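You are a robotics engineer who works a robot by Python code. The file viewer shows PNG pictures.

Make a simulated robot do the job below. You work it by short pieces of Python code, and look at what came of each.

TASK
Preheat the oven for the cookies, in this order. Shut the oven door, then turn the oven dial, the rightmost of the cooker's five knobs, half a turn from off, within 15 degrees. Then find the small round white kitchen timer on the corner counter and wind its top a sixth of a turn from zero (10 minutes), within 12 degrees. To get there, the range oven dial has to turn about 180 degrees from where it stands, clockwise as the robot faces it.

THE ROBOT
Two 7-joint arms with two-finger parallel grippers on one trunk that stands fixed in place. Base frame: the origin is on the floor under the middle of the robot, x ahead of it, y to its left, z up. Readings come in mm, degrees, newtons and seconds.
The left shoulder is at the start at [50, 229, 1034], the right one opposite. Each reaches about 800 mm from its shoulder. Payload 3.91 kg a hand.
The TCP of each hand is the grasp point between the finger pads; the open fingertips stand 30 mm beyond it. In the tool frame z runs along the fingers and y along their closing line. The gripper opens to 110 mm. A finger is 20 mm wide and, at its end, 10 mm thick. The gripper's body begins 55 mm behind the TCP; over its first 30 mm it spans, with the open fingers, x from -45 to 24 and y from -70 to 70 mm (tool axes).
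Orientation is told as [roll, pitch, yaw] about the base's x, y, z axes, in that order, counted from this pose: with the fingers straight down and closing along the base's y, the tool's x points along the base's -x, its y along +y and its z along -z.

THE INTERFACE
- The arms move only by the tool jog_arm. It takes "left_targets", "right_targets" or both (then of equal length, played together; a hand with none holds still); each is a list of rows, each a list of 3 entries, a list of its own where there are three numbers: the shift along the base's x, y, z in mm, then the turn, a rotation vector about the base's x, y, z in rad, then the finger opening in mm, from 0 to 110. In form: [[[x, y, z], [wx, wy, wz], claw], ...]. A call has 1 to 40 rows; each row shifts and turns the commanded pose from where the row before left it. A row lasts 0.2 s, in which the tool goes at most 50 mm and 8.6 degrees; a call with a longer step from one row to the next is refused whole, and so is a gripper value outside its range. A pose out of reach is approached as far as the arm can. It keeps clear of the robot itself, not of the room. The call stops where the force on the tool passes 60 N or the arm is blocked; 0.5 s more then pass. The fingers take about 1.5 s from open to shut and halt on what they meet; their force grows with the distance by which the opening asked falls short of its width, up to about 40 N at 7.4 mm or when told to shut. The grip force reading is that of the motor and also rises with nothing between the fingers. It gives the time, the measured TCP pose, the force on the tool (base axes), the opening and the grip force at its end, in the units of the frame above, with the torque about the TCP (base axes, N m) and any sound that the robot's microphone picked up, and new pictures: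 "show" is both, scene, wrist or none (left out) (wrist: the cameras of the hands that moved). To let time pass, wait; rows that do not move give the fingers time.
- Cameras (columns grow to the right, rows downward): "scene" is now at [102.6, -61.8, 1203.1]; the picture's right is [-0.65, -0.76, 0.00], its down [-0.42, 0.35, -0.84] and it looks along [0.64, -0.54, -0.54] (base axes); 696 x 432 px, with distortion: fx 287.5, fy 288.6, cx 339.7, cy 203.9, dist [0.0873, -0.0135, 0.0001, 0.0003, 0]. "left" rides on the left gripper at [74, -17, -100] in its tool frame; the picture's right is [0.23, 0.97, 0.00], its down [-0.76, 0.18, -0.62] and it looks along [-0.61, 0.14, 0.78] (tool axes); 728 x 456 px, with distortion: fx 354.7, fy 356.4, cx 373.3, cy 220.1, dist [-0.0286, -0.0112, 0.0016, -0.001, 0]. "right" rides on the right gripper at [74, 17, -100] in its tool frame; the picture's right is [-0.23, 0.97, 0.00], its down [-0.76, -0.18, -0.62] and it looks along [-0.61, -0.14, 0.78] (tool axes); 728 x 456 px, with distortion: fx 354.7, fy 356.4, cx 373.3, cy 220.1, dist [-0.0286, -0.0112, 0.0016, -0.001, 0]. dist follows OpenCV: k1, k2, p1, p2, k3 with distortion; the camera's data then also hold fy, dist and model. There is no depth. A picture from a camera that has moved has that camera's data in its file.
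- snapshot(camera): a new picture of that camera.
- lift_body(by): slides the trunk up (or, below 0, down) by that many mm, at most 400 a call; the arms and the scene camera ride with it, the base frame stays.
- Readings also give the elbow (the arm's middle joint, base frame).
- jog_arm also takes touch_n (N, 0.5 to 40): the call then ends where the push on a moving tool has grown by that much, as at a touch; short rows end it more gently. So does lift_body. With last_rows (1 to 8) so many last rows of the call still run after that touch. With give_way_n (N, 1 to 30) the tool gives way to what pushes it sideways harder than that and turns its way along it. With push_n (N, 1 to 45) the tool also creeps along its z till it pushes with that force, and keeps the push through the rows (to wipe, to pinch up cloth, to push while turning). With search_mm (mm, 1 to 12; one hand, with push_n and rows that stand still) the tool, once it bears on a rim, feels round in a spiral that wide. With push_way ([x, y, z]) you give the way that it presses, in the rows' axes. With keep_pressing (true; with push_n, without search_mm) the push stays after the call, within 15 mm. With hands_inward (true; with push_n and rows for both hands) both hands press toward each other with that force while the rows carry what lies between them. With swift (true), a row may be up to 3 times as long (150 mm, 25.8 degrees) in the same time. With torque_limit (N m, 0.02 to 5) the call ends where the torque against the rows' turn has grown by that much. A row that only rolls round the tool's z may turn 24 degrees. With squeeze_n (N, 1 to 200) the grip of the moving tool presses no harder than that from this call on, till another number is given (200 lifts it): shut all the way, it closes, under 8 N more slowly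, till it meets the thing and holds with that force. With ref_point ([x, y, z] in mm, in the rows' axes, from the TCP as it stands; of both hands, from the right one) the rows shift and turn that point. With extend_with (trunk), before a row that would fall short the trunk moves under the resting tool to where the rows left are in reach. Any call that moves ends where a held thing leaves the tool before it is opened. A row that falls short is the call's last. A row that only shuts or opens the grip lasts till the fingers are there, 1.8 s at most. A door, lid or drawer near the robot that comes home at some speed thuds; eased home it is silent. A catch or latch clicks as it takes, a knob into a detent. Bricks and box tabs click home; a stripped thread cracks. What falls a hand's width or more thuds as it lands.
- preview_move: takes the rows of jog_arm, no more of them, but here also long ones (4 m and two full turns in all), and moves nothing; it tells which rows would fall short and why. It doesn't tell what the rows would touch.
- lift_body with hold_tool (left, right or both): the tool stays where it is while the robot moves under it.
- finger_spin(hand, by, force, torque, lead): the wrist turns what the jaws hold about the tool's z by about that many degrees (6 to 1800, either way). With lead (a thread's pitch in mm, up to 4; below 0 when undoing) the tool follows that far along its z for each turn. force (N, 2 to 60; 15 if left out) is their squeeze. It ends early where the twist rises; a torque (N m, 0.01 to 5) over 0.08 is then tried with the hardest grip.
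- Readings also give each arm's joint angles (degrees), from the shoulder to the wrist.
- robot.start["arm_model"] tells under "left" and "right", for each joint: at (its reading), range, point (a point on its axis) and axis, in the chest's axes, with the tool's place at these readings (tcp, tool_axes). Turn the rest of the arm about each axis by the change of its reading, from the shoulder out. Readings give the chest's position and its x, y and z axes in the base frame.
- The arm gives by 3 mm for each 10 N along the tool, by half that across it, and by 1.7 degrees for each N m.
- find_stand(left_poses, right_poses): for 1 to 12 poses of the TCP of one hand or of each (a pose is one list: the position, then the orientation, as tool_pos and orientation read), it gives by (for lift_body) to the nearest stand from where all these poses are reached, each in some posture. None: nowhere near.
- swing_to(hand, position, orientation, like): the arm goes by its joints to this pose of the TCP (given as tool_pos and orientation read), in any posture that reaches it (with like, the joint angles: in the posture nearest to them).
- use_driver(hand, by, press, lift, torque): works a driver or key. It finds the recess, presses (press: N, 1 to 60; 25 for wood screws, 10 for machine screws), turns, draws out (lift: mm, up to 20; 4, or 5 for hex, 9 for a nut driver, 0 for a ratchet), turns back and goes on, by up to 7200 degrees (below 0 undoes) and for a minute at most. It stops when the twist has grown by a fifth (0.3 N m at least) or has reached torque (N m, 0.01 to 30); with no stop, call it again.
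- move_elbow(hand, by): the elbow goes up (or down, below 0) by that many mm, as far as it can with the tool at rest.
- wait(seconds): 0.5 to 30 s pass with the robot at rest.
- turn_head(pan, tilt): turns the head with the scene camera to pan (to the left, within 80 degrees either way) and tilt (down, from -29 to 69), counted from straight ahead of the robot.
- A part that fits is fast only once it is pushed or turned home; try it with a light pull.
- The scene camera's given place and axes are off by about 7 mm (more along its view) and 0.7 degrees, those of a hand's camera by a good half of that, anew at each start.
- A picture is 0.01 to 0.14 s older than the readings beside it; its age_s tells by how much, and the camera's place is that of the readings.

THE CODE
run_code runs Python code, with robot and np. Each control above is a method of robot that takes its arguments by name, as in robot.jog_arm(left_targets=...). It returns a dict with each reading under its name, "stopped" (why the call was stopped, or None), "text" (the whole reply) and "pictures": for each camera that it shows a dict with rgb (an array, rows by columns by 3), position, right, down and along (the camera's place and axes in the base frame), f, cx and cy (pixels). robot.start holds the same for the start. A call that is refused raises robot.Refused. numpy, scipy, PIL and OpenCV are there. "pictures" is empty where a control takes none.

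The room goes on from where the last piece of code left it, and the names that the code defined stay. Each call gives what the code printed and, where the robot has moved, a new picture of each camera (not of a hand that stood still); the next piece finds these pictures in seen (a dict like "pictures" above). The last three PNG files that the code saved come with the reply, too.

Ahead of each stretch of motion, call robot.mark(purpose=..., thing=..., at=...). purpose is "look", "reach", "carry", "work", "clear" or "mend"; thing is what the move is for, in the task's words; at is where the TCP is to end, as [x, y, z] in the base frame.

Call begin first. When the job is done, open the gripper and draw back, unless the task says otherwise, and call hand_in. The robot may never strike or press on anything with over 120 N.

Request:
begin()

```text
The code runs in /workdir/runs/start0.
clock: 0.0
left_tool_pos: [352.6, -3.5, 1195.0]
left_orientation: [0.1, 0.0, -0.1]
left_contact_force: [0.4, 0.1, -0.8]
left_ft_torque: [-0.02, 0.0, -0.06]
left_gripper_width: 109.9
left_grip_force: 0.2
left_joint angles: [132.5, 8.0, -79.5, 71.6, 128.6, -115.2, 76.7]
left_elbow: [274.8, 253.2, 1245.6]
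right_tool_pos: [238.1, -341.1, 1118.6]
right_orientation: [0.1, 0.1, 0.0]
right_contact_force: [-0.6, -0.7, 0.2]
right_ft_torque: [-0.03, -0.01, 0.01]
right_gripper_width: 110.1
right_grip_force: 0.1
right_joint angles: [19.1, 117.1, 24.9, 117.5, -42.5, 112.3, -141.2]
right_elbow: [18.6, -501.8, 1180.1]
trunk travel left (down, up): [-254.0, 249.0]
chest position: [0.0, -0.6, 1034.3]
chest axes: [[1.0, 0.0, 0.0], [0.0, 1.0, 0.0], [0.0, 0.0, 1.0]]
head pan, tilt: [-40.2, 33.0]
at 0 s; pictures: scene, right, left
```

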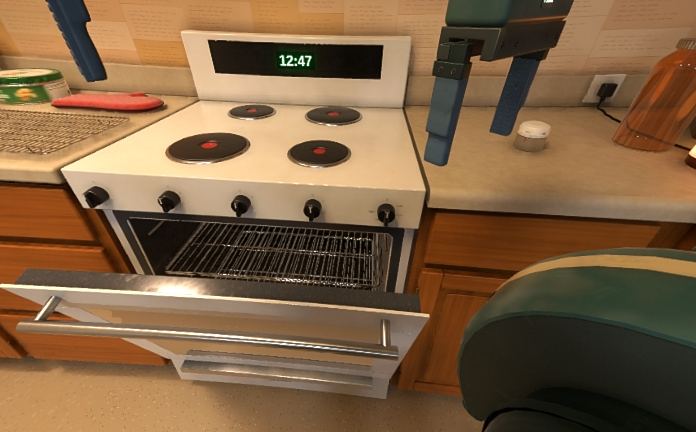

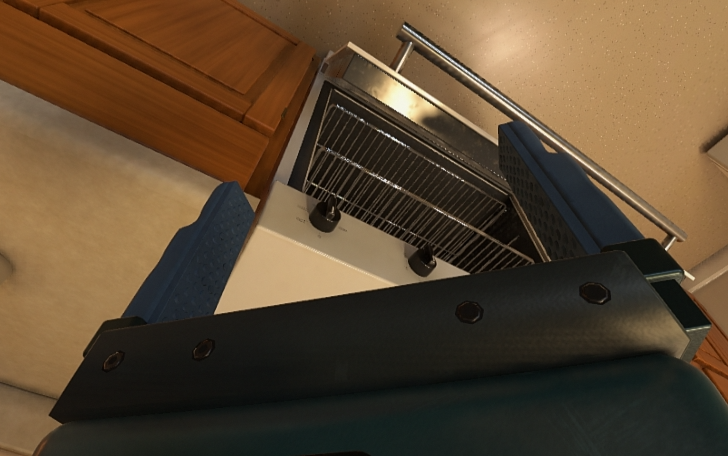

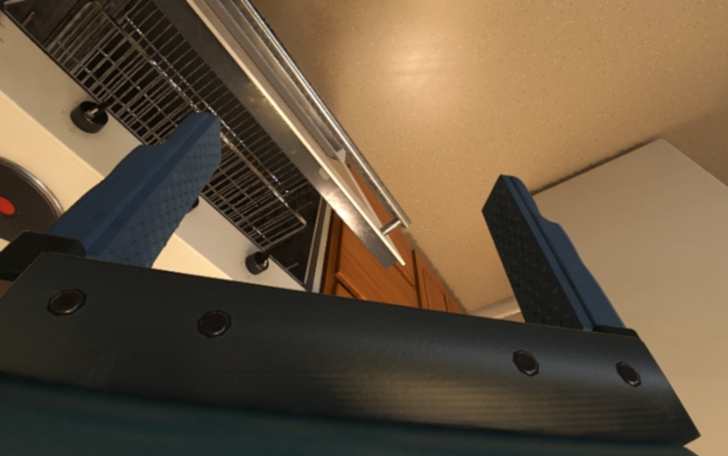

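```python
import cv2, json
from PIL import Image
S=robot.start
print(S.keys())
for k,p in S['pictures'].items():
    print(k,{a:b for a,b in p.items() if a!='rgb'})
print(S['arm_model'])
def save(p,name,box=None,s=2):
    im=Image.fromarray(p['rgb'])
    if box: im=im.crop(box)
    im=im.resize((int(im.width*s),int(im.height*s)),Image.LANCZOS); im.save(name)
P0=S['pictures']
for k in P0: save(P0[k],k+'0.png')
```

```text
dict_keys(['stopped', 'text', 'clock', 'left_tool_pos', 'left_orientation', 'left_contact_force', 'left_ft_torque', 'left_gripper_width', 'left_grip_force', 'left_joint angles', 'left_elbow', 'right_tool_pos', 'right_orientation', 'right_contact_force', 'right_ft_torque', 'right_gripper_width', 'right_grip_force', 'right_joint angles', 'right_elbow', 'trunk travel left (down, up)', 'chest position', 'chest axes', 'head pan, tilt', 'pictures', 'arm_model'])
scene {'position': array([ 102.6,  -61.8, 1203.1]), 'right': array([-0.6451, -0.7641,  0.    ]), 'down': array([-0.4163,  0.3514, -0.8386]), 'along': array([ 0.6408, -0.5409, -0.5448]), 'f': 287.5, 'cx': 339.7, 'cy': 203.9, 'fy': 288.6, 'dist': array([ 0.0873, -0.0135,  0.0001,  0.0003,  0.    ]), 'model': 'radial', 'age_s': 0.03}
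right {'position': array([ 164.2, -324. , 1218.4]), 'right': array([2.262e-01, 9.741e-01, 7.000e-04]), 'down': array([ 0.7611, -0.1772,  0.624 ]), 'along': array([ 0.608 , -0.1406, -0.7814]), 'f': 354.7, 'cx': 373.3, 'cy': 220.1, 'fy': 356.4, 'dist': array([-0.0286, -0.0112,  0.0016, -0.001 ,  0.    ]), 'model': 'radial', 'age_s': 0.023}
left {'position': array([ 279.1,  -21.9, 1295.5]), 'right': array([-0.2264,  0.9741, -0.0015]), 'down': array([0.7615, 0.1779, 0.6232]), 'along': array([ 0.6073,  0.1399, -0.7821]), 'f': 354.7, 'cx': 373.3, 'cy': 220.1, 'fy': 356.4, 'dist': array([-0.0286, -0.0112,  0.0016, -0.001 ,  0.    ]), 'model': 'radial', 'age_s': 0.046}
{'left': {'at': [132.51, 7.95, -79.53, 71.65, 128.55, -115.17, 76.68], 'range': [[-66.0, 170.0], [-23.0, 147.0], [-147.0, 147.0], [2.0, 144.0], [-164.0, 164.0], [-115.0, 115.0], [-172.0, 172.0]], 'point': [[50.0, 164.6, 0.0], [50.0, 229.0, 0.0], [117.9, 241.9, 62.2], [275.9, 252.4, 212.0], [309.9, 176.6, 264.1], [352.4, -3.1, 350.8], [352.4, -3.1, 295.8]], 'axis': [[0.0, -1.0, 0.0], [-0.6758, 0.0, 0.7371], [-0.73, -0.1383, -0.6693], [0.683, -0.18, -0.7078], [-0.2084, 0.8808, -0.4251], [-0.9731, -0.2303, 0.0], [0.0, -0.0001, 1.0]], 'slides': [False, False, False, False, False, False, False], 'tcp': [352.4, -3.1, 160.8], 'tool_axes': [[-1.0, 0.0001, 0.0], [0.0001, 1.0, 0.0001], [0.0, 0.0001, -1.0]]}, 'right': {'at': [19.11, 117.08, 24.87, 117.45, -42.54, 112.28, -141.18], 'range': [[-66.0, 170.0], [-23.0, 147.0], [-147.0, 147.0], [2.0, 144.0], [-164.0, 164.0], [-115.0, 115.0], [-172.0, 172.0]], 'point': [[50.0, -164.6, 0.0], [50.0, -229.0, 0.0], [36.1, -311.8, 40.0], [18.5, -501.2, 146.4], [91.8, -459.5, 196.4], [238.8, -341.1, 273.8], [238.8, -341.1, 218.8]], 'axis': [[0.0, -1.0, 0.0], [-0.9449, 0.0, -0.3274], [-0.1491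, -0.8904, 0.4301], [-0.6619, 0.413, 0.6256], [0.7206, 0.5804, 0.3793], [-0.6272, 0.7788, 0.0], [0.0001, 0.0001, -1.0]], 'slides': [False, False, False, False, False, False, False], 'tcp': [238.8, -341.1, 83.8], 'tool_axes': [[-1.0, -0.0005, -0.0001], [-0.0005, 1.0, 0.0001], [0.0001, 0.0001, -1.0]]}}
at 0 s; pictures: scene0.png, right0.png, left0.png
```

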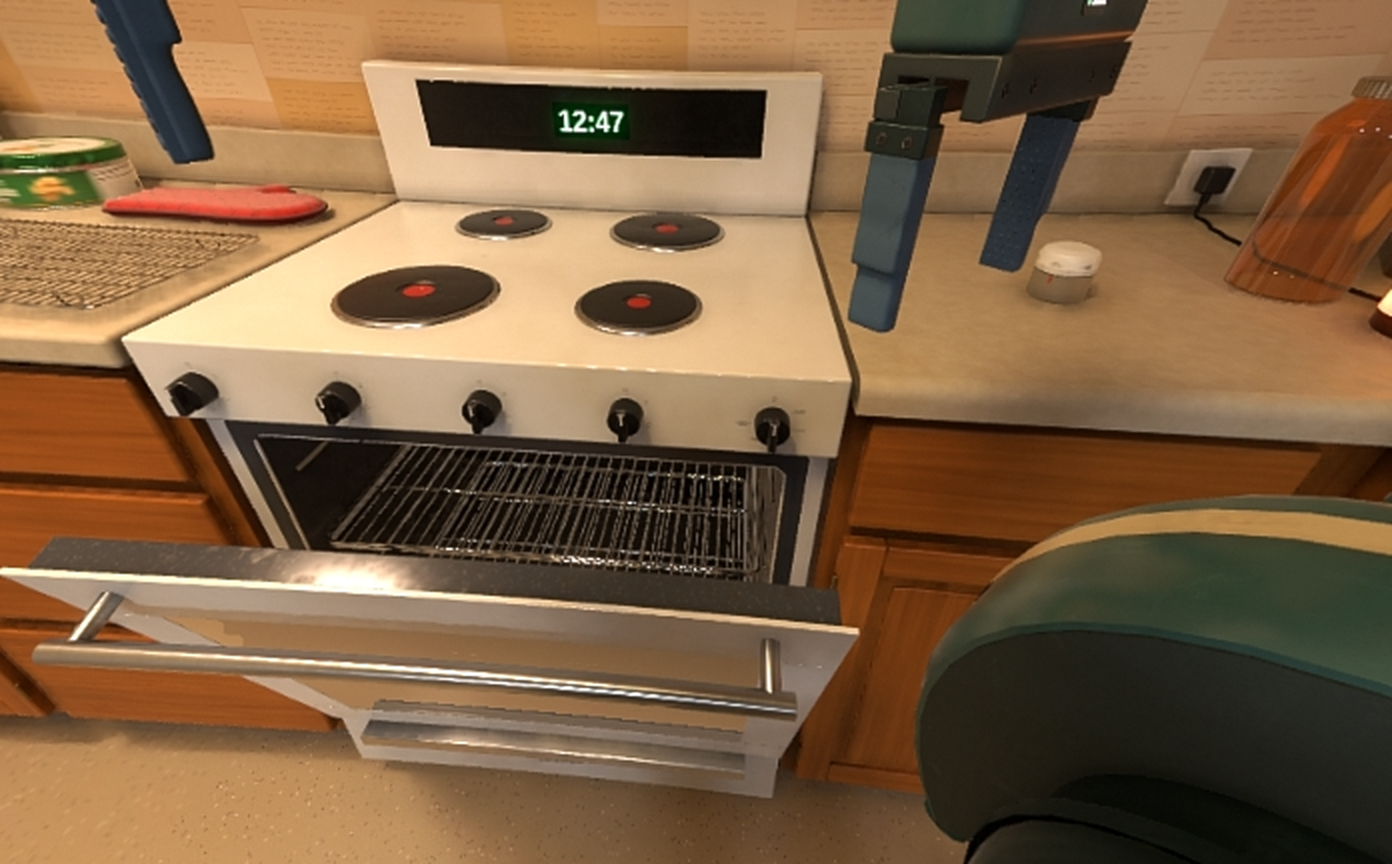

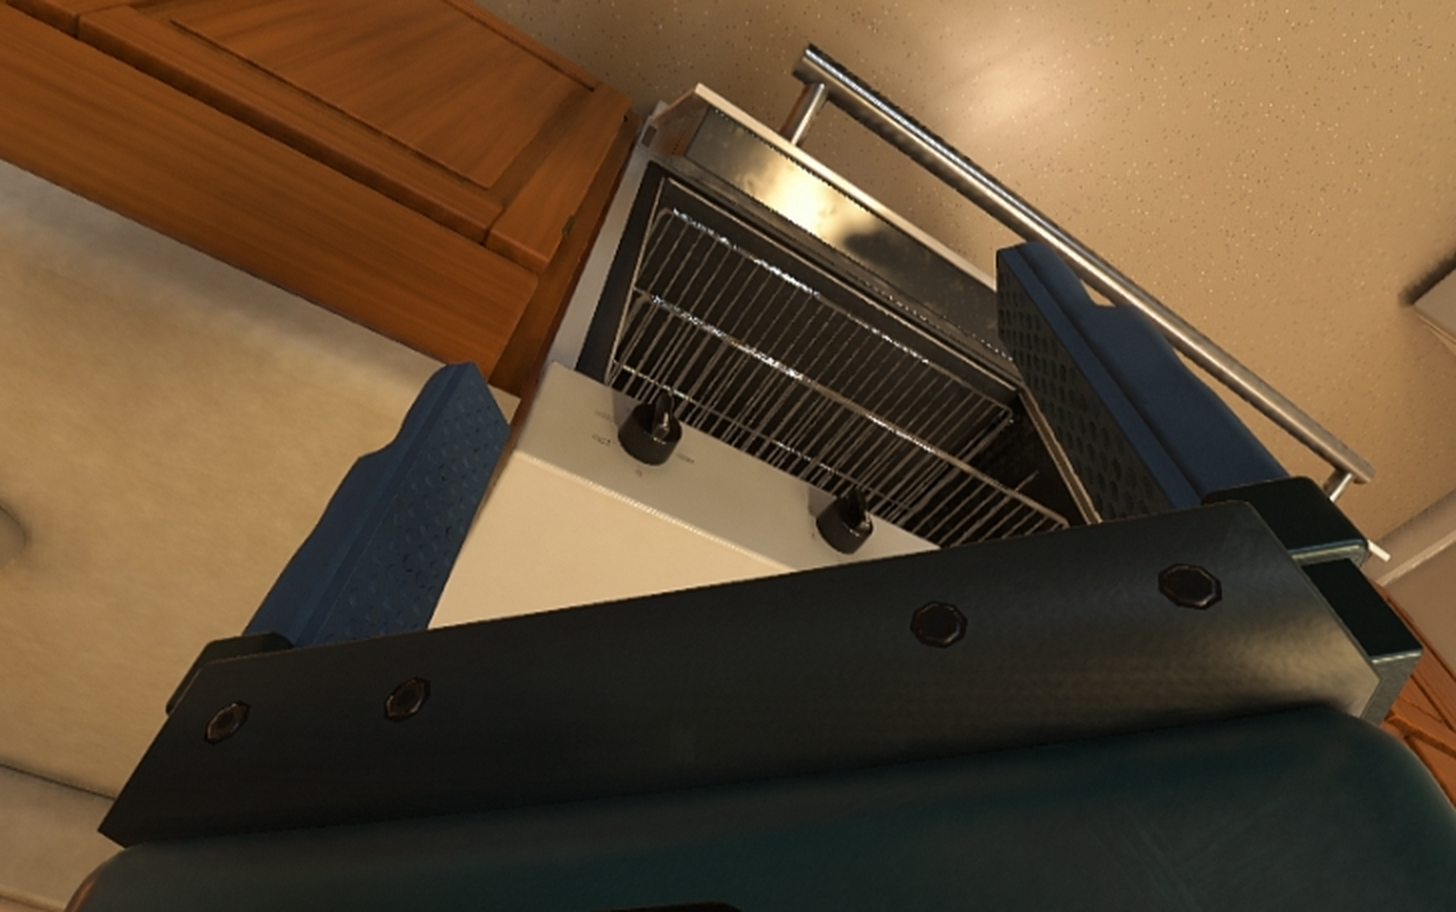

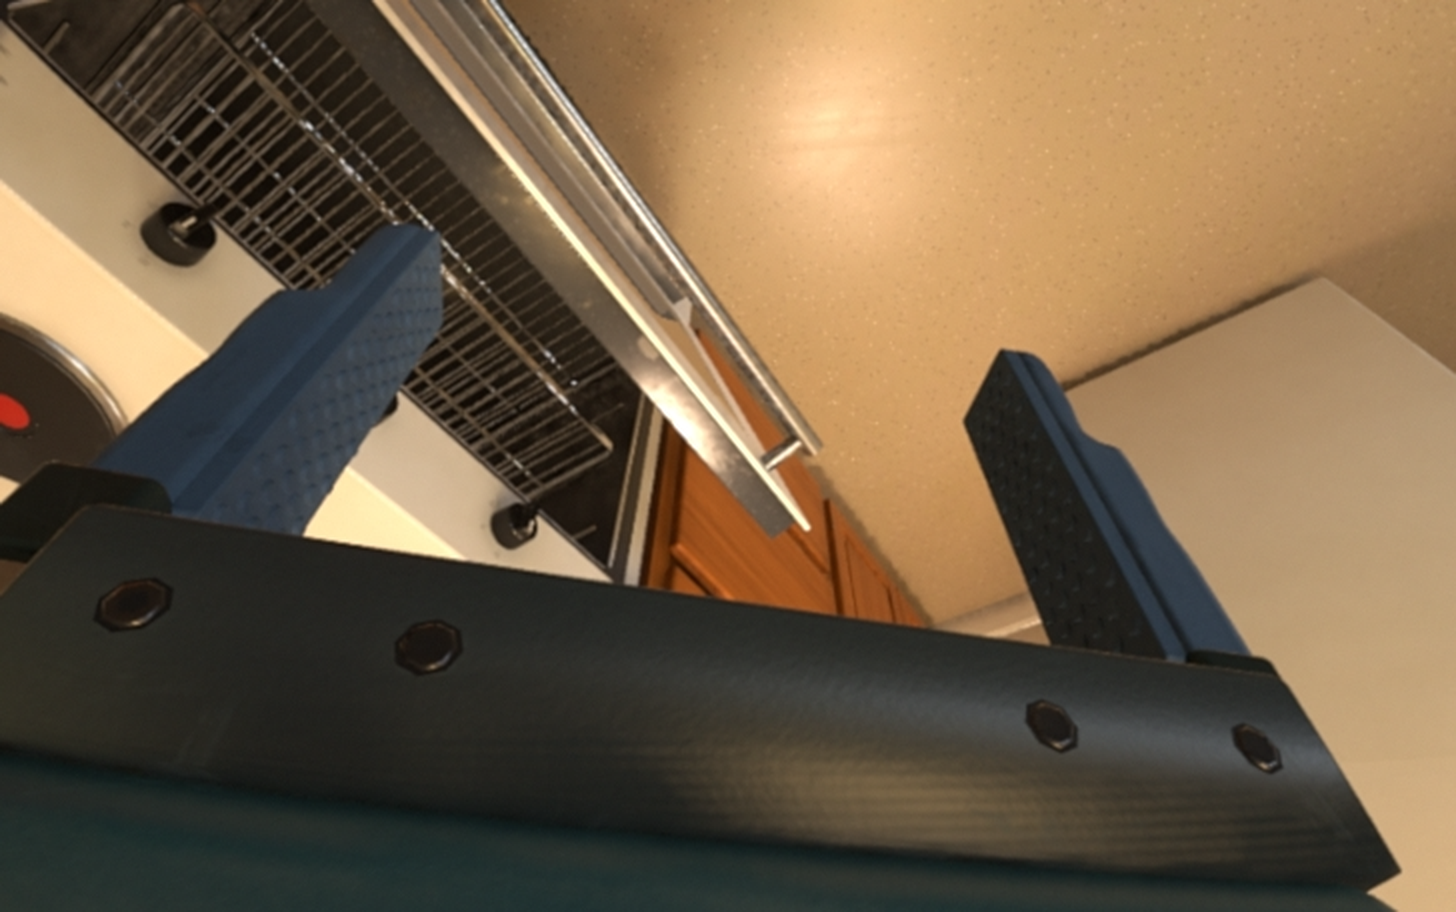

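```python
from scipy.spatial.transform import Rotation as Rot
np.set_printoptions(precision=2,suppress=True)
def Kof(p): return np.array([[p['f'],0,p['cx']],[0,p['fy'],p['cy']],[0,0,1.]])
def Rof(p): return np.array([p['right'],p['down'],p['along']],float).T
def ray(p,uv):
    n=cv2.undistortPoints(np.array([[uv]],float),Kof(p),np.array(p['dist'],float))[0,0]
    d=Rof(p)@np.array([n[0],n[1],1]); return np.array(p['position'],float),d/np.linalg.norm(d)
def proj(p,X):
    X=np.atleast_2d(np.array(X,float)); Xc=(X-p['position'])@np.linalg.inv(Rof(p)).T
    return cv2.projectPoints(Xc,np.zeros(3),np.zeros(3),Kof(p),np.array(p['dist'],float))[0][:,0]
def tri(*obs):
    A=np.zeros((3,3));b=np.zeros(3);rs=[ray(p,uv) for p,uv in obs]
    for o,d in rs:
        M=np.eye(3)-np.outer(d,d);A+=M;b+=M@o
    X=np.linalg.solve(A,b)
    return X,np.array([np.linalg.norm(np.cross(X-o,d)) for o,d in rs])
def onplane(p,uv,X0,n):
    o,d=ray(p,uv);n=np.array(n,float);return o+d*((np.array(X0)-o)@n)/(d@n)
h=lambda u,v:((u+.5)/2-.5,(v+.5)/2-.5)
s,r,l=P0['scene'],P0['right'],P0['left']
pts={'hR':[(s,h(795,706)),(r,h(803,62))],
'hL':[(s,h(37,655)),(r,h(1368,470)),(l,h(815,450))],
'dR':[(s,h(858,632)),(r,h(697,85))],
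'dL':[(s,h(0,570)),(r,h(1390,558)),(l,h(810,528))],
'postR':[(s,h(770,643)),(r,h(790,140))],
'postL':[(s,h(112,597)),(l,h(768,464))],
'topR':[(s,h(851,381)),(r,h(514,450))],
'panR':[(s,h(836,457)),(r,h(553,362))],
'k5':[(s,h(772,425)),(r,h(650,432))],
'k4':[(s,h(624,417)),(r,h(845,524))],
'k3':[(s,h(481,409)),(l,h(180,234))],
'k1':[(s,h(193,392)),(l,h(514,526))],
}
T={}
for k,v in pts.items():
    T[k],e=tri(*v);print(k,T[k],e)
save(s,'a.png',(350,180,430,240),12)
save(r,'b.png',(280,180,370,250),12)
save(s,'c.png',(495,105,575,165),12)
```

```text
hR [ 254.6  -310.63  733.57] [3.7 3.7]
hL [706.24 144.95 738.09] [3.46 3.41 2.76]
dR [ 244.4  -372.26  783.54] [2.38 2.38]
dL [764.69 148.43 793.2 ] [5.97 1.42 6.35]
postR [ 295.67 -326.84  752.51] [1.26 1.26]
postL [725.27  96.66 753.09] [5.66 5.66]
topR [ 370.44 -502.95  919.41] [3.16 3.16]
panR [ 372.72 -503.28  825.54] [4.19 4.19]
k5 [ 412.03 -443.77  870.82] [1.85 1.85]
k4 [ 520.03 -337.31  870.75] [1.12 1.12]
k3 [ 421.39 -185.64 1023.75] [30.04 30.04]
k1 [ 567.4   -59.53 1012.27] [27.7 27.7]
at 0 s; pictures: a.png, b.png, c.png
```

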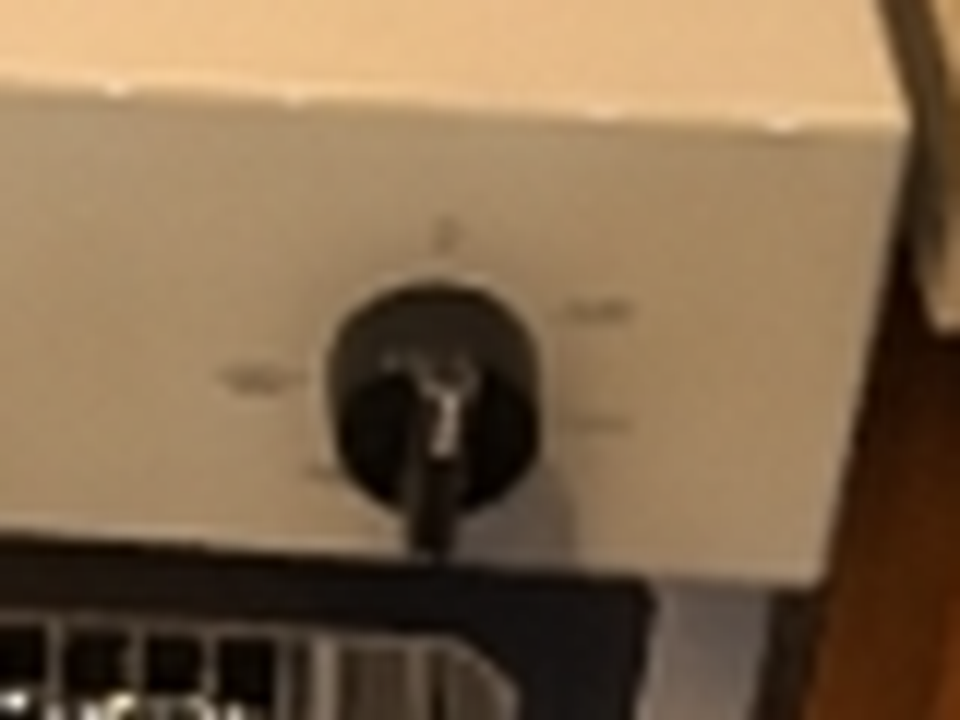

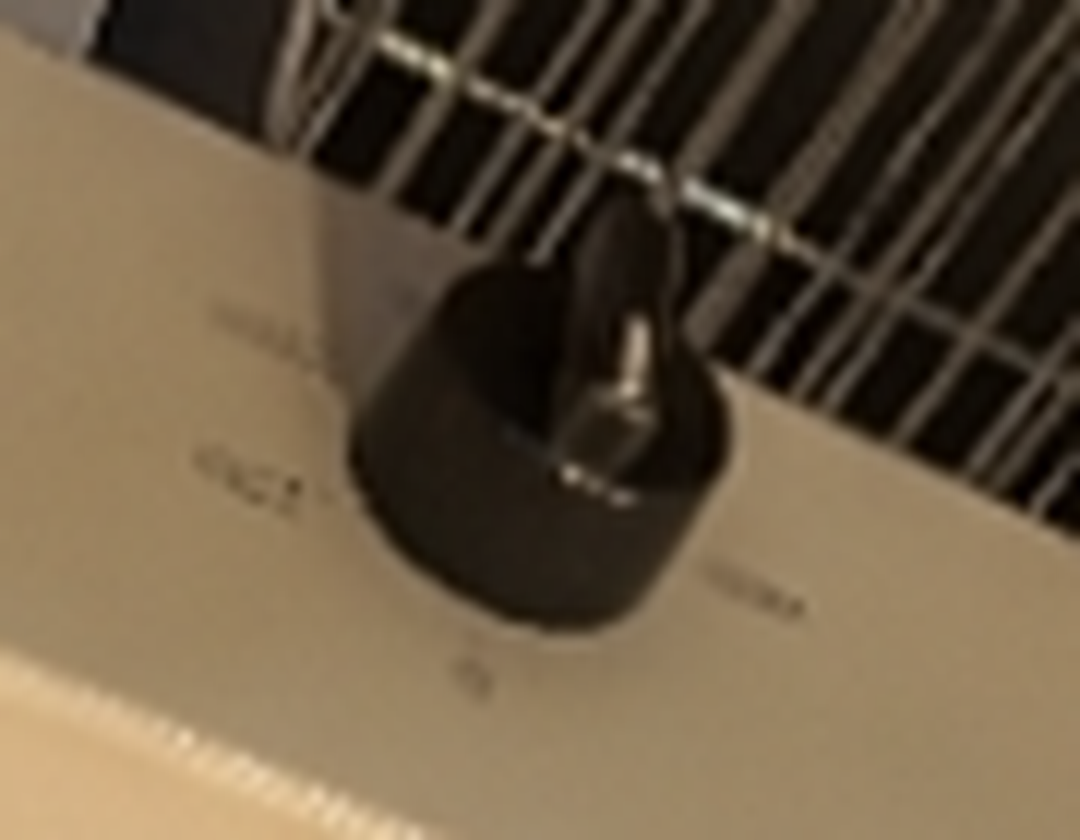

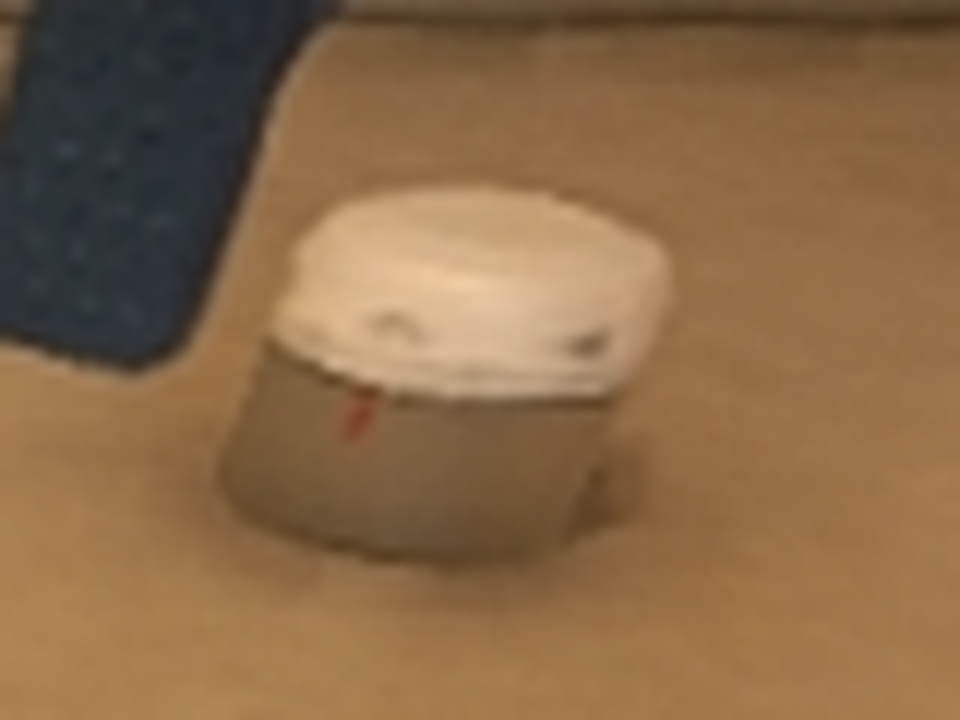

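```python
U=np.array([1,1,0])/2**.5; N=np.array([1,-1,0])/2**.5; Z=np.array([0,0,1.])
sf=lambda X:np.array([X@U,X@N,X[2]])
bf=lambda a,d,z:a*U+d*N+z*Z
for k in T: print(k,sf(T[k]))
print('k4 l',[sf(tri((s,h(624,417)),(l,h(180,234)))[0]),tri((s,h(624,417)),(l,h(180,234)))[1]])
print('k2 l',[sf(tri((s,h(338,401)),(l,h(514,526)))[0]),tri((s,h(338,401)),(l,h(514,526)))[1]])
print('door BL',sf(onplane(s,h(340,716),bf(645.7,0,0),U)))
print('door BR',sf(onplane(s,h(778,758),bf(0,620,0),N)),sf(onplane(s,h(340,716),bf(0,620,0),N)))
print('topL',sf(onplane(s,h(122,340),[0,0,919.4],Z)),sf(onplane(s,h(851,381),[0,0,919.4],Z)),sf(onplane(s,h(806,216),[0,0,919.4],Z)))
print('edge r',sf(onplane(r,h(514,450),[0,0,919.4],Z)),sf(onplane(r,h(790,571),[0,0,919.4],Z)))
print('edge l',sf(onplane(l,h(0,183),[0,0,919.4],Z)),sf(onplane(l,h(465,558),[0,0,919.4],Z)))
for uv in [(193,392),(338,401),(481,409),(624,417),(772,425)]: print('knob',sf(onplane(s,h(*uv),bf(0,605,0),N)))
for z in (905,915,920):
    print('timer',onplane(s,(495+220/12,105+480/12),[0,0,z],Z),onplane(s,(495+575/12,105+510/12),[0,0,z],Z),'bottle',onplane(s,h(1283,283),[0,0,z],Z),'wall',sf(onplane(s,h(1100,214),[0,0,z],Z)))
AM=S['arm_model']
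def fk(hand,q,chest=np.array([0,-0.6,1034.3])):
    m=AM[hand];R=np.eye(3);t=np.zeros(3);pts=[]
    for i in range(7):
        p=np.array(m['point'][i]);ax=np.array(m['axis'][i]);ax/=np.linalg.norm(ax)
        pts.append(R@p+t+chest)
        Ri=Rot.from_rotvec(ax*np.radians(q[i]-m['at'][i])).as_matrix()
        t=t+R@(p-Ri@p);R=R@Ri
    return R@np.array(m['tcp'])+t+chest,R@np.array(m['tool_axes']).T,np.array(pts)
R0=np.diag([-1.,1,-1])
def o2R(o): return Rot.from_euler('xyz',o,degrees=True).as_matrix()@R0
def R2o(R): return Rot.from_matrix(R@R0.T).as_euler('xyz',degrees=True)
save(s,'a.png',(150,300,440,420),5)
```

```text
hR [-39.62 399.67 733.57]
hL [601.88 396.9  738.09]
dR [-90.41 436.04 783.54]
dL [645.67 435.76 793.2 ]
postR [-22.04 440.18 752.51]
postL [581.19 444.49 753.09]
topR [-93.7  617.58 919.41]
panR [-92.32 619.43 825.54]
k5 [-22.44 605.14 870.82]
k4 [129.2  606.23 870.75]
k3 [ 166.7   429.24 1023.75]
k1 [ 359.12  443.3  1012.27]
k4 l [array([133.32, 624.9 , 855.91]), array([1.22, 1.22])]
k2 l [array([448.43, 624.44, 858.09]), array([3.73, 3.73])]
door BL [645.7  632.78 221.  ]
door BR [-86.18 620.   217.78] [630.44 620.   245.3 ]
topL [647.88 631.1  919.4 ] [-95.41 613.5  919.4 ] [-108.11 1204.72  919.4 ]
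edge r [-91.22 620.43 919.4 ] [ 91.96 622.42 919.4 ]
edge l [ 63.56 625.65 919.4 ] [418.42 621.53 919.4 ]
knob [575.59 605.   876.88]
knob [427.94 605.   873.94]
knob [278.61 605.   872.18]
knob [128.33 605.   870.54]
knob [-23.88 605.   869.39]
timer [ 374.52 -893.96  905.  ] [ 318.79 -928.56  905.  ] bottle [  178.2  -1140.67   905.  ] wall [-631.62 1274.13  905.  ]
timer [ 365.4  -866.05  915.  ] [ 311.53 -899.48  915.  ] bottle [  175.66 -1104.48   915.  ] wall [-609.46 1235.28  915.  ]
timer [ 360.84 -852.09  920.  ] [ 307.91 -884.94  920.  ] bottle [  174.39 -1086.38   920.  ] wall [-598.39 1215.86  920.  ]
at 0 s; pictures: a.png
```

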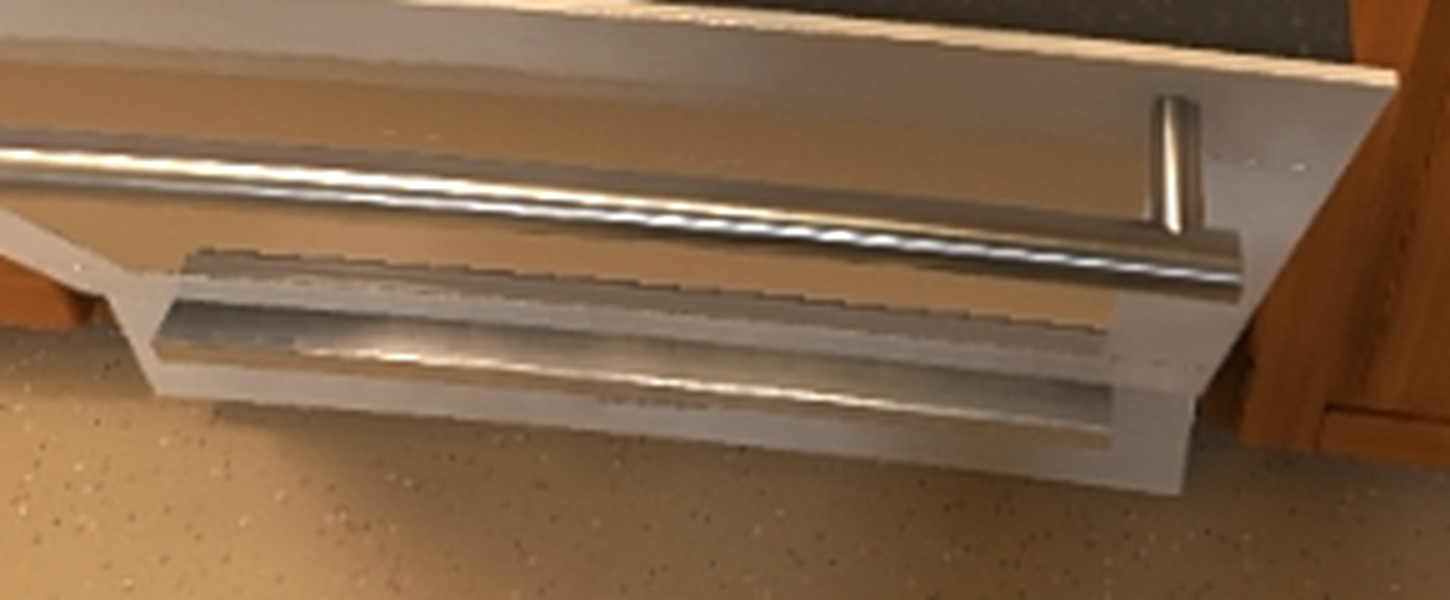

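```python
from scipy.spatial.transform import Slerp
last=S
def pose(hand,st=None):
    st=st or last
    return np.array(st[hand+'_tool_pos'],float),o2R(st[hand+'_orientation'])
def frame(z,y):
    z=np.array(z,float);z/=np.linalg.norm(z);y=np.array(y,float);y=y-z*(y@z);y/=np.linalg.norm(y)
    return np.array([np.cross(y,z),y,z]).T
def torows(p0,Ra,ps,Rs,gs):
    rows=[]
    for p,R,g in zip(ps,Rs,gs):
        rows.append([[float(v) for v in p-p0],[float(v) for v in Rot.from_matrix(R@Ra.T).as_rotvec()],float(g)]);p0,Ra=p,R
    return rows
def ease(n,ramp=3):
    w=np.array([min(1,(i+1)/ramp,(n-i)/ramp) for i in range(n)]);return np.cumsum(w)/w.sum()
def bez(cp,t):
    cp=[np.array(c,float) for c in cp]
    while len(cp)>1: cp=[a*(1-t)+b*t for a,b in zip(cp,cp[1:])]
    return cp[0]
def path(p0,Ra,cps,Rb,g,vmax=40,wmax=7.5,Rf=None):
    rv=Rot.from_matrix(Rb@Ra.T).as_rotvec()
    for n in range(2,80):
        ts=ease(n)
        ps=[bez([p0]+list(cps),t) for t in ts]
        Rs=[Rf(t) if Rf else Rot.from_rotvec(rv*t).as_matrix()@Ra for t in ts]
        rows=torows(p0,Ra,ps,Rs,[g]*n)
        if max(np.linalg.norm(x[0]) for x in rows)<=vmax and max(np.degrees(np.linalg.norm(x[1])) for x in rows)<=wmax: return rows
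def show(st,hand):
    print('stopped',st['stopped'],'t',st['clock'])
    print('sf',sf(np.array(st[hand+'_tool_pos'])))
    print('\n'.join(x for x in st['text'].split('\n') if not x.startswith(('left_' if hand=='right' else 'right_'))))
th=np.radians(45)
Rdoor=frame(np.cos(th)*N-np.sin(th)*Z,U)
hinge=np.array([628,225.]);h0=np.array([398,735.5])
def doorTCP(deg,a=250):
    v=h0-hinge;c,s_=np.cos(np.radians(deg)),np.sin(np.radians(deg))
    w=hinge+np.array([v[0]*c+v[1]*s_,-v[0]*s_+v[1]*c])
    return bf(a,w[0],w[1])+21*Rdoor[:,0]
p0,Ra=pose('left')
pre=bf(250,345,715)
rows1=path(p0,Ra,[bf(250,300,800),pre],Rdoor,0,vmax=45)
ps=[doorTCP(x) for x in np.linspace(0,19,8)]
rows2=torows(pre,Rdoor,ps,[Rdoor]*8,[0]*8)
print(len(rows1),[sf(p) for p in ps])
print(robot.preview_move(left_targets=rows1+rows2)['text'])
```

```text
19 [array([250.  , 383.15, 720.65]), array([250.  , 407.58, 730.97]), array([250.  , 432.48, 740.12]), array([250.  , 457.78, 748.08]), array([250.  , 483.43, 754.84]), array([250.  , 509.37, 760.37]), array([250.  , 535.54, 764.67]), array([250.  , 561.88, 767.72])]
every row is in reach
at 0 s; pictures: scene
```

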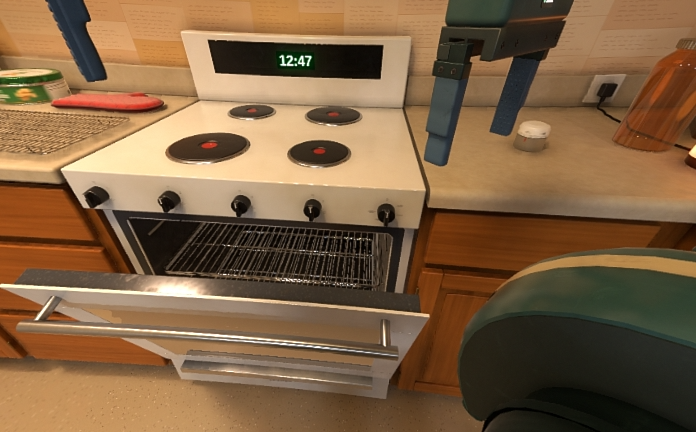

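```python
robot.mark(purpose="reach",thing="oven door",at=pre.tolist())
last=robot.jog_arm(left_targets=rows1,show="both")
show(last,'left');P1=last['pictures']
```

```text
stopped None t 4.2
sf [250.6  343.65 713.7 ]
clock: 4.2
left_tool_pos: [420.2, -65.8, 713.7]
left_orientation: [0.0, -44.8, -45.2]
left_contact_force: [0.2, -0.6, 0.1]
left_ft_torque: [-0.01, -0.01, 0.0]
left_gripper_width: 0.0
left_grip_force: 30.8
left_joint angles: [83.4, 15.3, -119.5, 108.9, 20.0, -46.6, 86.2]
left_elbow: [348.4, 292.9, 989.9]
left joints allow a turn about the tool's z of: [300.0, -170.0]
trunk travel left (down, up): [-254.0, 249.0]
chest position: [0.0, -0.6, 1034.4]
chest axes: [[1.0, 0.0, 0.0], [0.0, 1.0, 0.0], [0.0, 0.0, 1.0]]
head pan, tilt: [-40.2, 33.0]
at 4 s; pictures: scene, left
```

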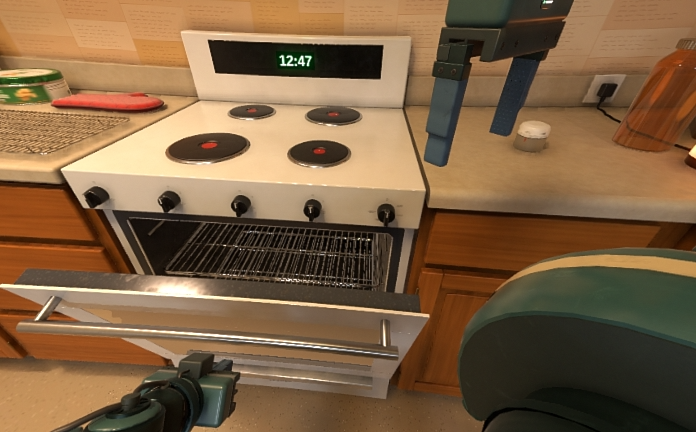

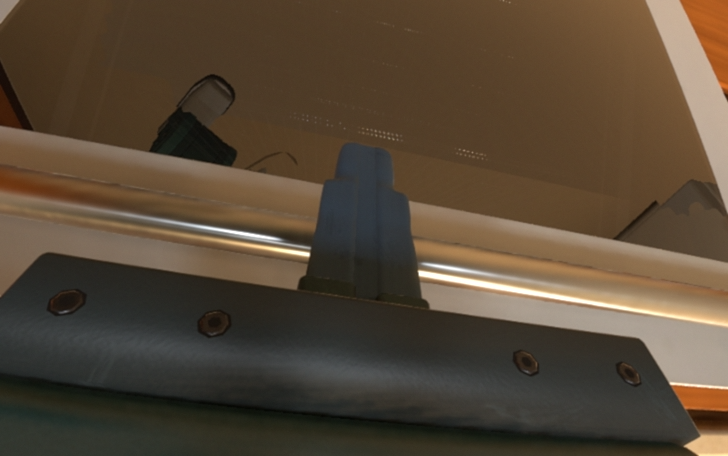

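```python
for uv in [(100,198),(300,237),(430,258),(600,285)]:
    print(sf(onplane(P1['left'],uv,bf(0,398,0),N)))
print(proj(P1['left'],[bf(a,398,735.5) for a in (100,200,250,300,400)]))
```

```text
[131.69 398.   723.84]
[224.84 398.   725.8 ]
[291.45 398.   725.12]
[392.38 398.   723.91]
[[ 23.32 210.62]
 [244.07 248.15]
 [347.29 265.18]
 [442.91 280.82]
 [609.71 307.67]]
at 4 s; pictures: none, as the robot has not moved
```

```python
h0=np.array([402,727.])
p0,Ra=pose('left')
degs=[0,0.8,2.3,4.3,6.5,8.7,10.9,12.9,14.4,15.4,16.0]
ps=[p0+(doorTCP(0)-p0)*t for t in (0.3,0.7)]+[doorTCP(x) for x in degs]
robot.mark(purpose="work",thing="oven door",at=doorTCP(18.7).tolist())
last=robot.jog_arm(left_targets=torows(p0,Ra,ps,[Ra]*len(ps),[0]*len(ps)),show="both")
show(last,'left')
```

```text
stopped None t 7.2
sf [249.54 534.5  756.4 ]
clock: 7.2
left_tool_pos: [554.4, -201.5, 756.4]
left_orientation: [-0.1, -44.9, -45.0]
left_contact_force: [1.1, -0.1, 0.3]
left_ft_torque: [0.02, -0.02, -0.04]
left_gripper_width: 0.0
left_grip_force: 31.1
left_joint angles: [87.4, -12.3, -117.4, 59.7, 64.2, -28.9, 52.4]
left_elbow: [345.7, 147.5, 1012.2]
left joints allow a turn about the tool's z of: [120.0, -160.0]
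trunk travel left (down, up): [-254.0, 249.0]
chest position: [0.1, -0.6, 1034.1]
chest axes: [[1.0, 0.0, -0.0001], [0.0, 1.0, 0.0], [0.0001, 0.0, 1.0]]
head pan, tilt: [-40.2, 33.0]
heard: click
at 7 s; pictures: scene, left
```

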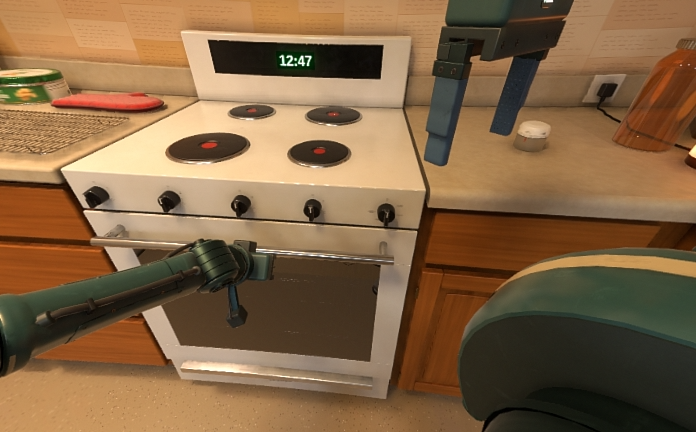

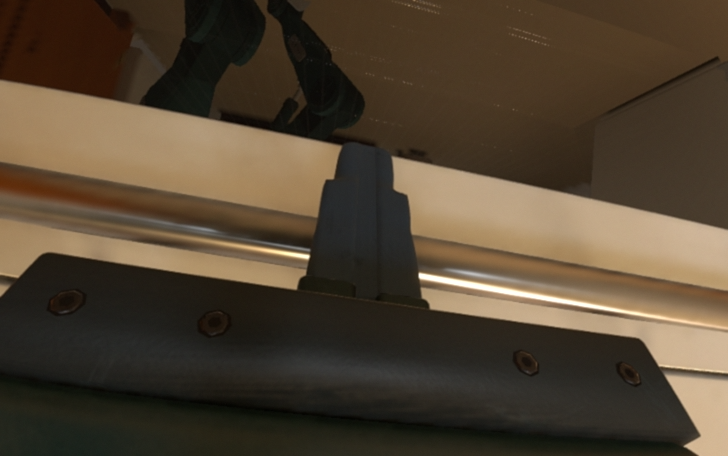

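```python
P2=last['pictures']
r2=robot.snapshot(camera='right')['pictures']['right']
save(r2,'a.png',(200,100,520,300),4)
save(P2['scene'],'b.png',(40,150,440,410),3.5)
```

```text
at 7 s; pictures: a.png, b.png
```

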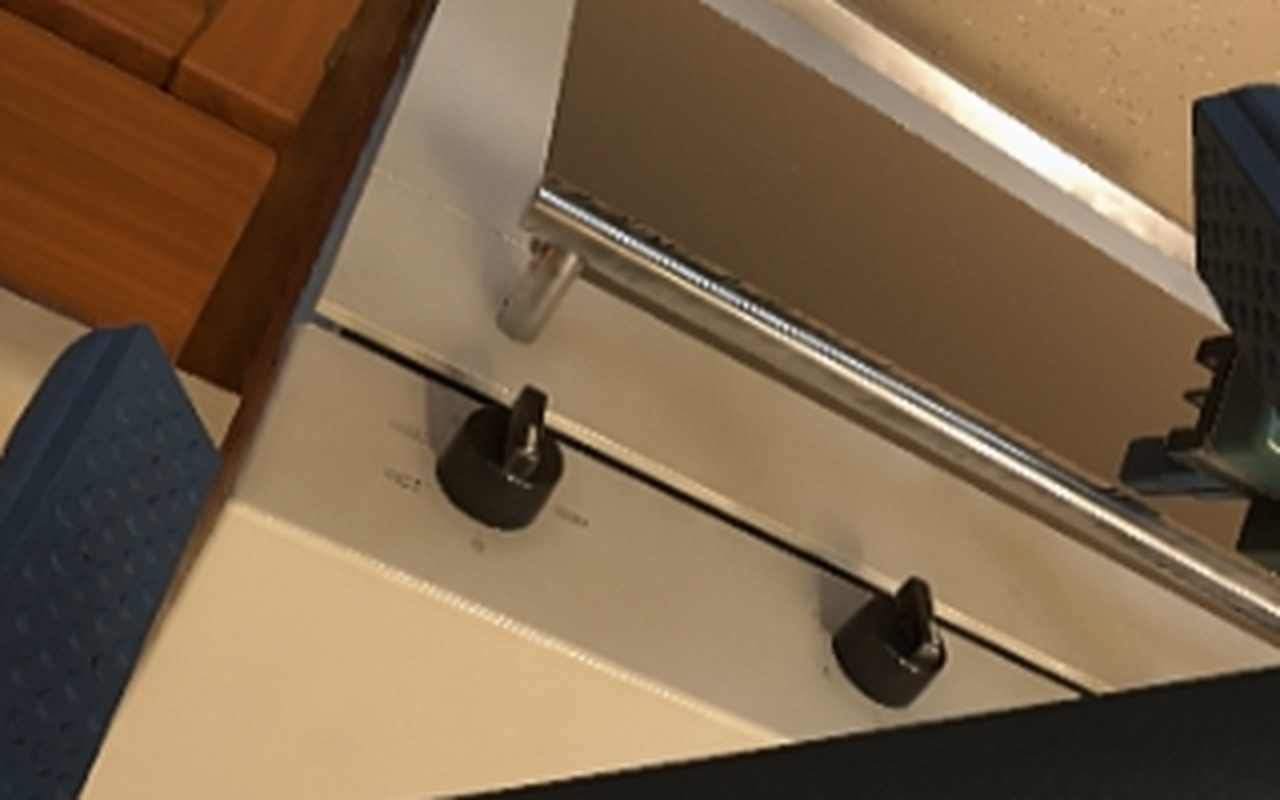

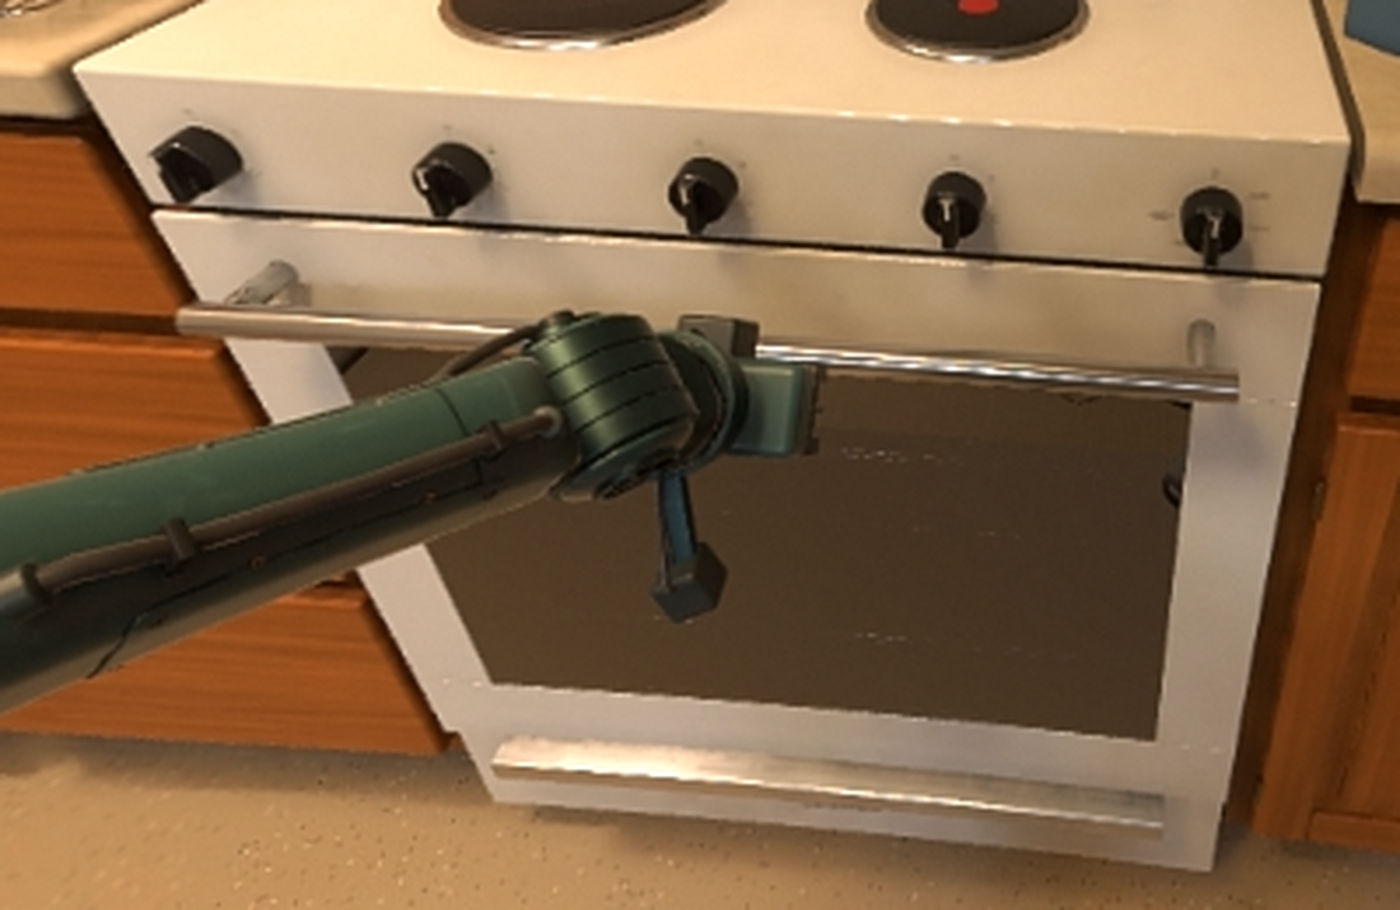

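```python
c4=lambda u,v:(200+(u+.5)/4-.5,100+(v+.5)/4-.5)
c35=lambda u,v:(40+(u+.5)/3.5-.5,150+(v+.5)/3.5-.5)
print('door corner',sf(tri((r2,c4(318,305)),(P2['scene'],c35(1320,283)))[0]),'panel',sf(tri((r2,c4(303,322)),(P2['scene'],c35(1325,275)))[0]))
print('handle',sf(tri((r2,c4(537,203)),(P2['scene'],c35(1238,385)))[0]))
def simrows(hand,q,p,R,rows,chest=np.array([0,-0.6,1034.3]),every=3):
    q=np.array(q,float);lo,hi=np.array(AM[hand]['range']).T;out=[]
    for k,row in enumerate(rows):
        p=p+np.array(row[0]);R=Rot.from_rotvec(row[1]).as_matrix()@R
        for it in range(15):
            def err(q):
                a,B,_=fk(hand,q,chest);return np.r_[p-a,200*Rot.from_matrix(R@B.T).as_rotvec()]
            e=err(q)
            if np.linalg.norm(e)<.2:break
            J=np.array([(e-err(q+np.eye(7)[i]*.01))/.01 for i in range(7)]).T
            q=np.clip(q+J.T@np.linalg.solve(J@J.T+.02*np.eye(6),e),lo,hi)
        if k%every==0 or k==len(rows)-1: print(k,q.round(0),round(np.linalg.norm(err(q)),1),'elbow',sf(fk(hand,q,chest)[2][3]).round(0))
    return q
Rk=frame(N,U)
p0,Ra=pose('right')
prek=bf(-22,515,869)
rowsR=path(p0,Ra,[bf(-40,450,900),prek],Rk,40,vmax=40,wmax=7)
fw=[[list(N*26),[0,0,0],40]]*2
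roll=[[[0,0,0],list(N*np.radians(15)),40]]*12
simrows('right',last['right_joint angles'],p0,Ra,rowsR+fw+roll)
print(len(rowsR),robot.preview_move(right_targets=rowsR+fw+roll)['text'])
```

```text
door corner [-90.78 613.29 823.01] panel [-93.41 619.3  825.52]
handle [-41.53 562.81 784.17]
0 [  20.  116.   24.  120.  -45.  111. -139.] 0.0 elbow [-345.  370. 1174.]
3 [  32.  101.   14.  138.  -66.  107. -125.] 0.1 elbow [-353.  400. 1099.]
6 [   3.   77.   35.  144. -101.  115. -116.] 56.7 elbow [-329.  427.  978.]
9 [ -26.   64.   31.  144. -152.  109. -117.] 141.6 elbow [-356.  369.  912.]
12 [ -44.  127.    3.  144. -164.  109.  -39.] 91.9 elbow [-200.  474. 1156.]
15 [ -66.  147.    7.  144. -156.  115.   -5.] 53.6 elbow [ -70.  490. 1123.]
18 [ -61.  147.    2.  136. -163.  115.  -10.] 0.2 elbow [ -79.  484. 1144.]
21 [ -61.  146.    2.  136. -164.  115.   33.] 0.5 elbow [ -86.  486. 1142.]
24 [ -61.  146.    2.  136. -164.  115.   78.] 0.5 elbow [ -86.  486. 1142.]
27 [ -61.  146.    2.  136. -164.  115.  123.] 0.5 elbow [ -86.  486. 1142.]
30 [ -61.  146.    2.  136. -164.  115.  168.] 0.5 elbow [ -86.  486. 1142.]
17 right hand would fall short: row 6, 7, 8, 9, 10, 11, 12, 13, 14, 15, 16, 17, 18, 19, 20, 21, 22, 23, 24, 25, 26, 27, 28, 29, 30, 31 (row 6: joint 4 at its end (1 is at the shoulder); short by 23.0 mm and 7.0 degrees; another posture of the arm reaches the last pose; with extend_with the robot looks for a place from which the rows are in reach)
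at 7 s; pictures: scene
```

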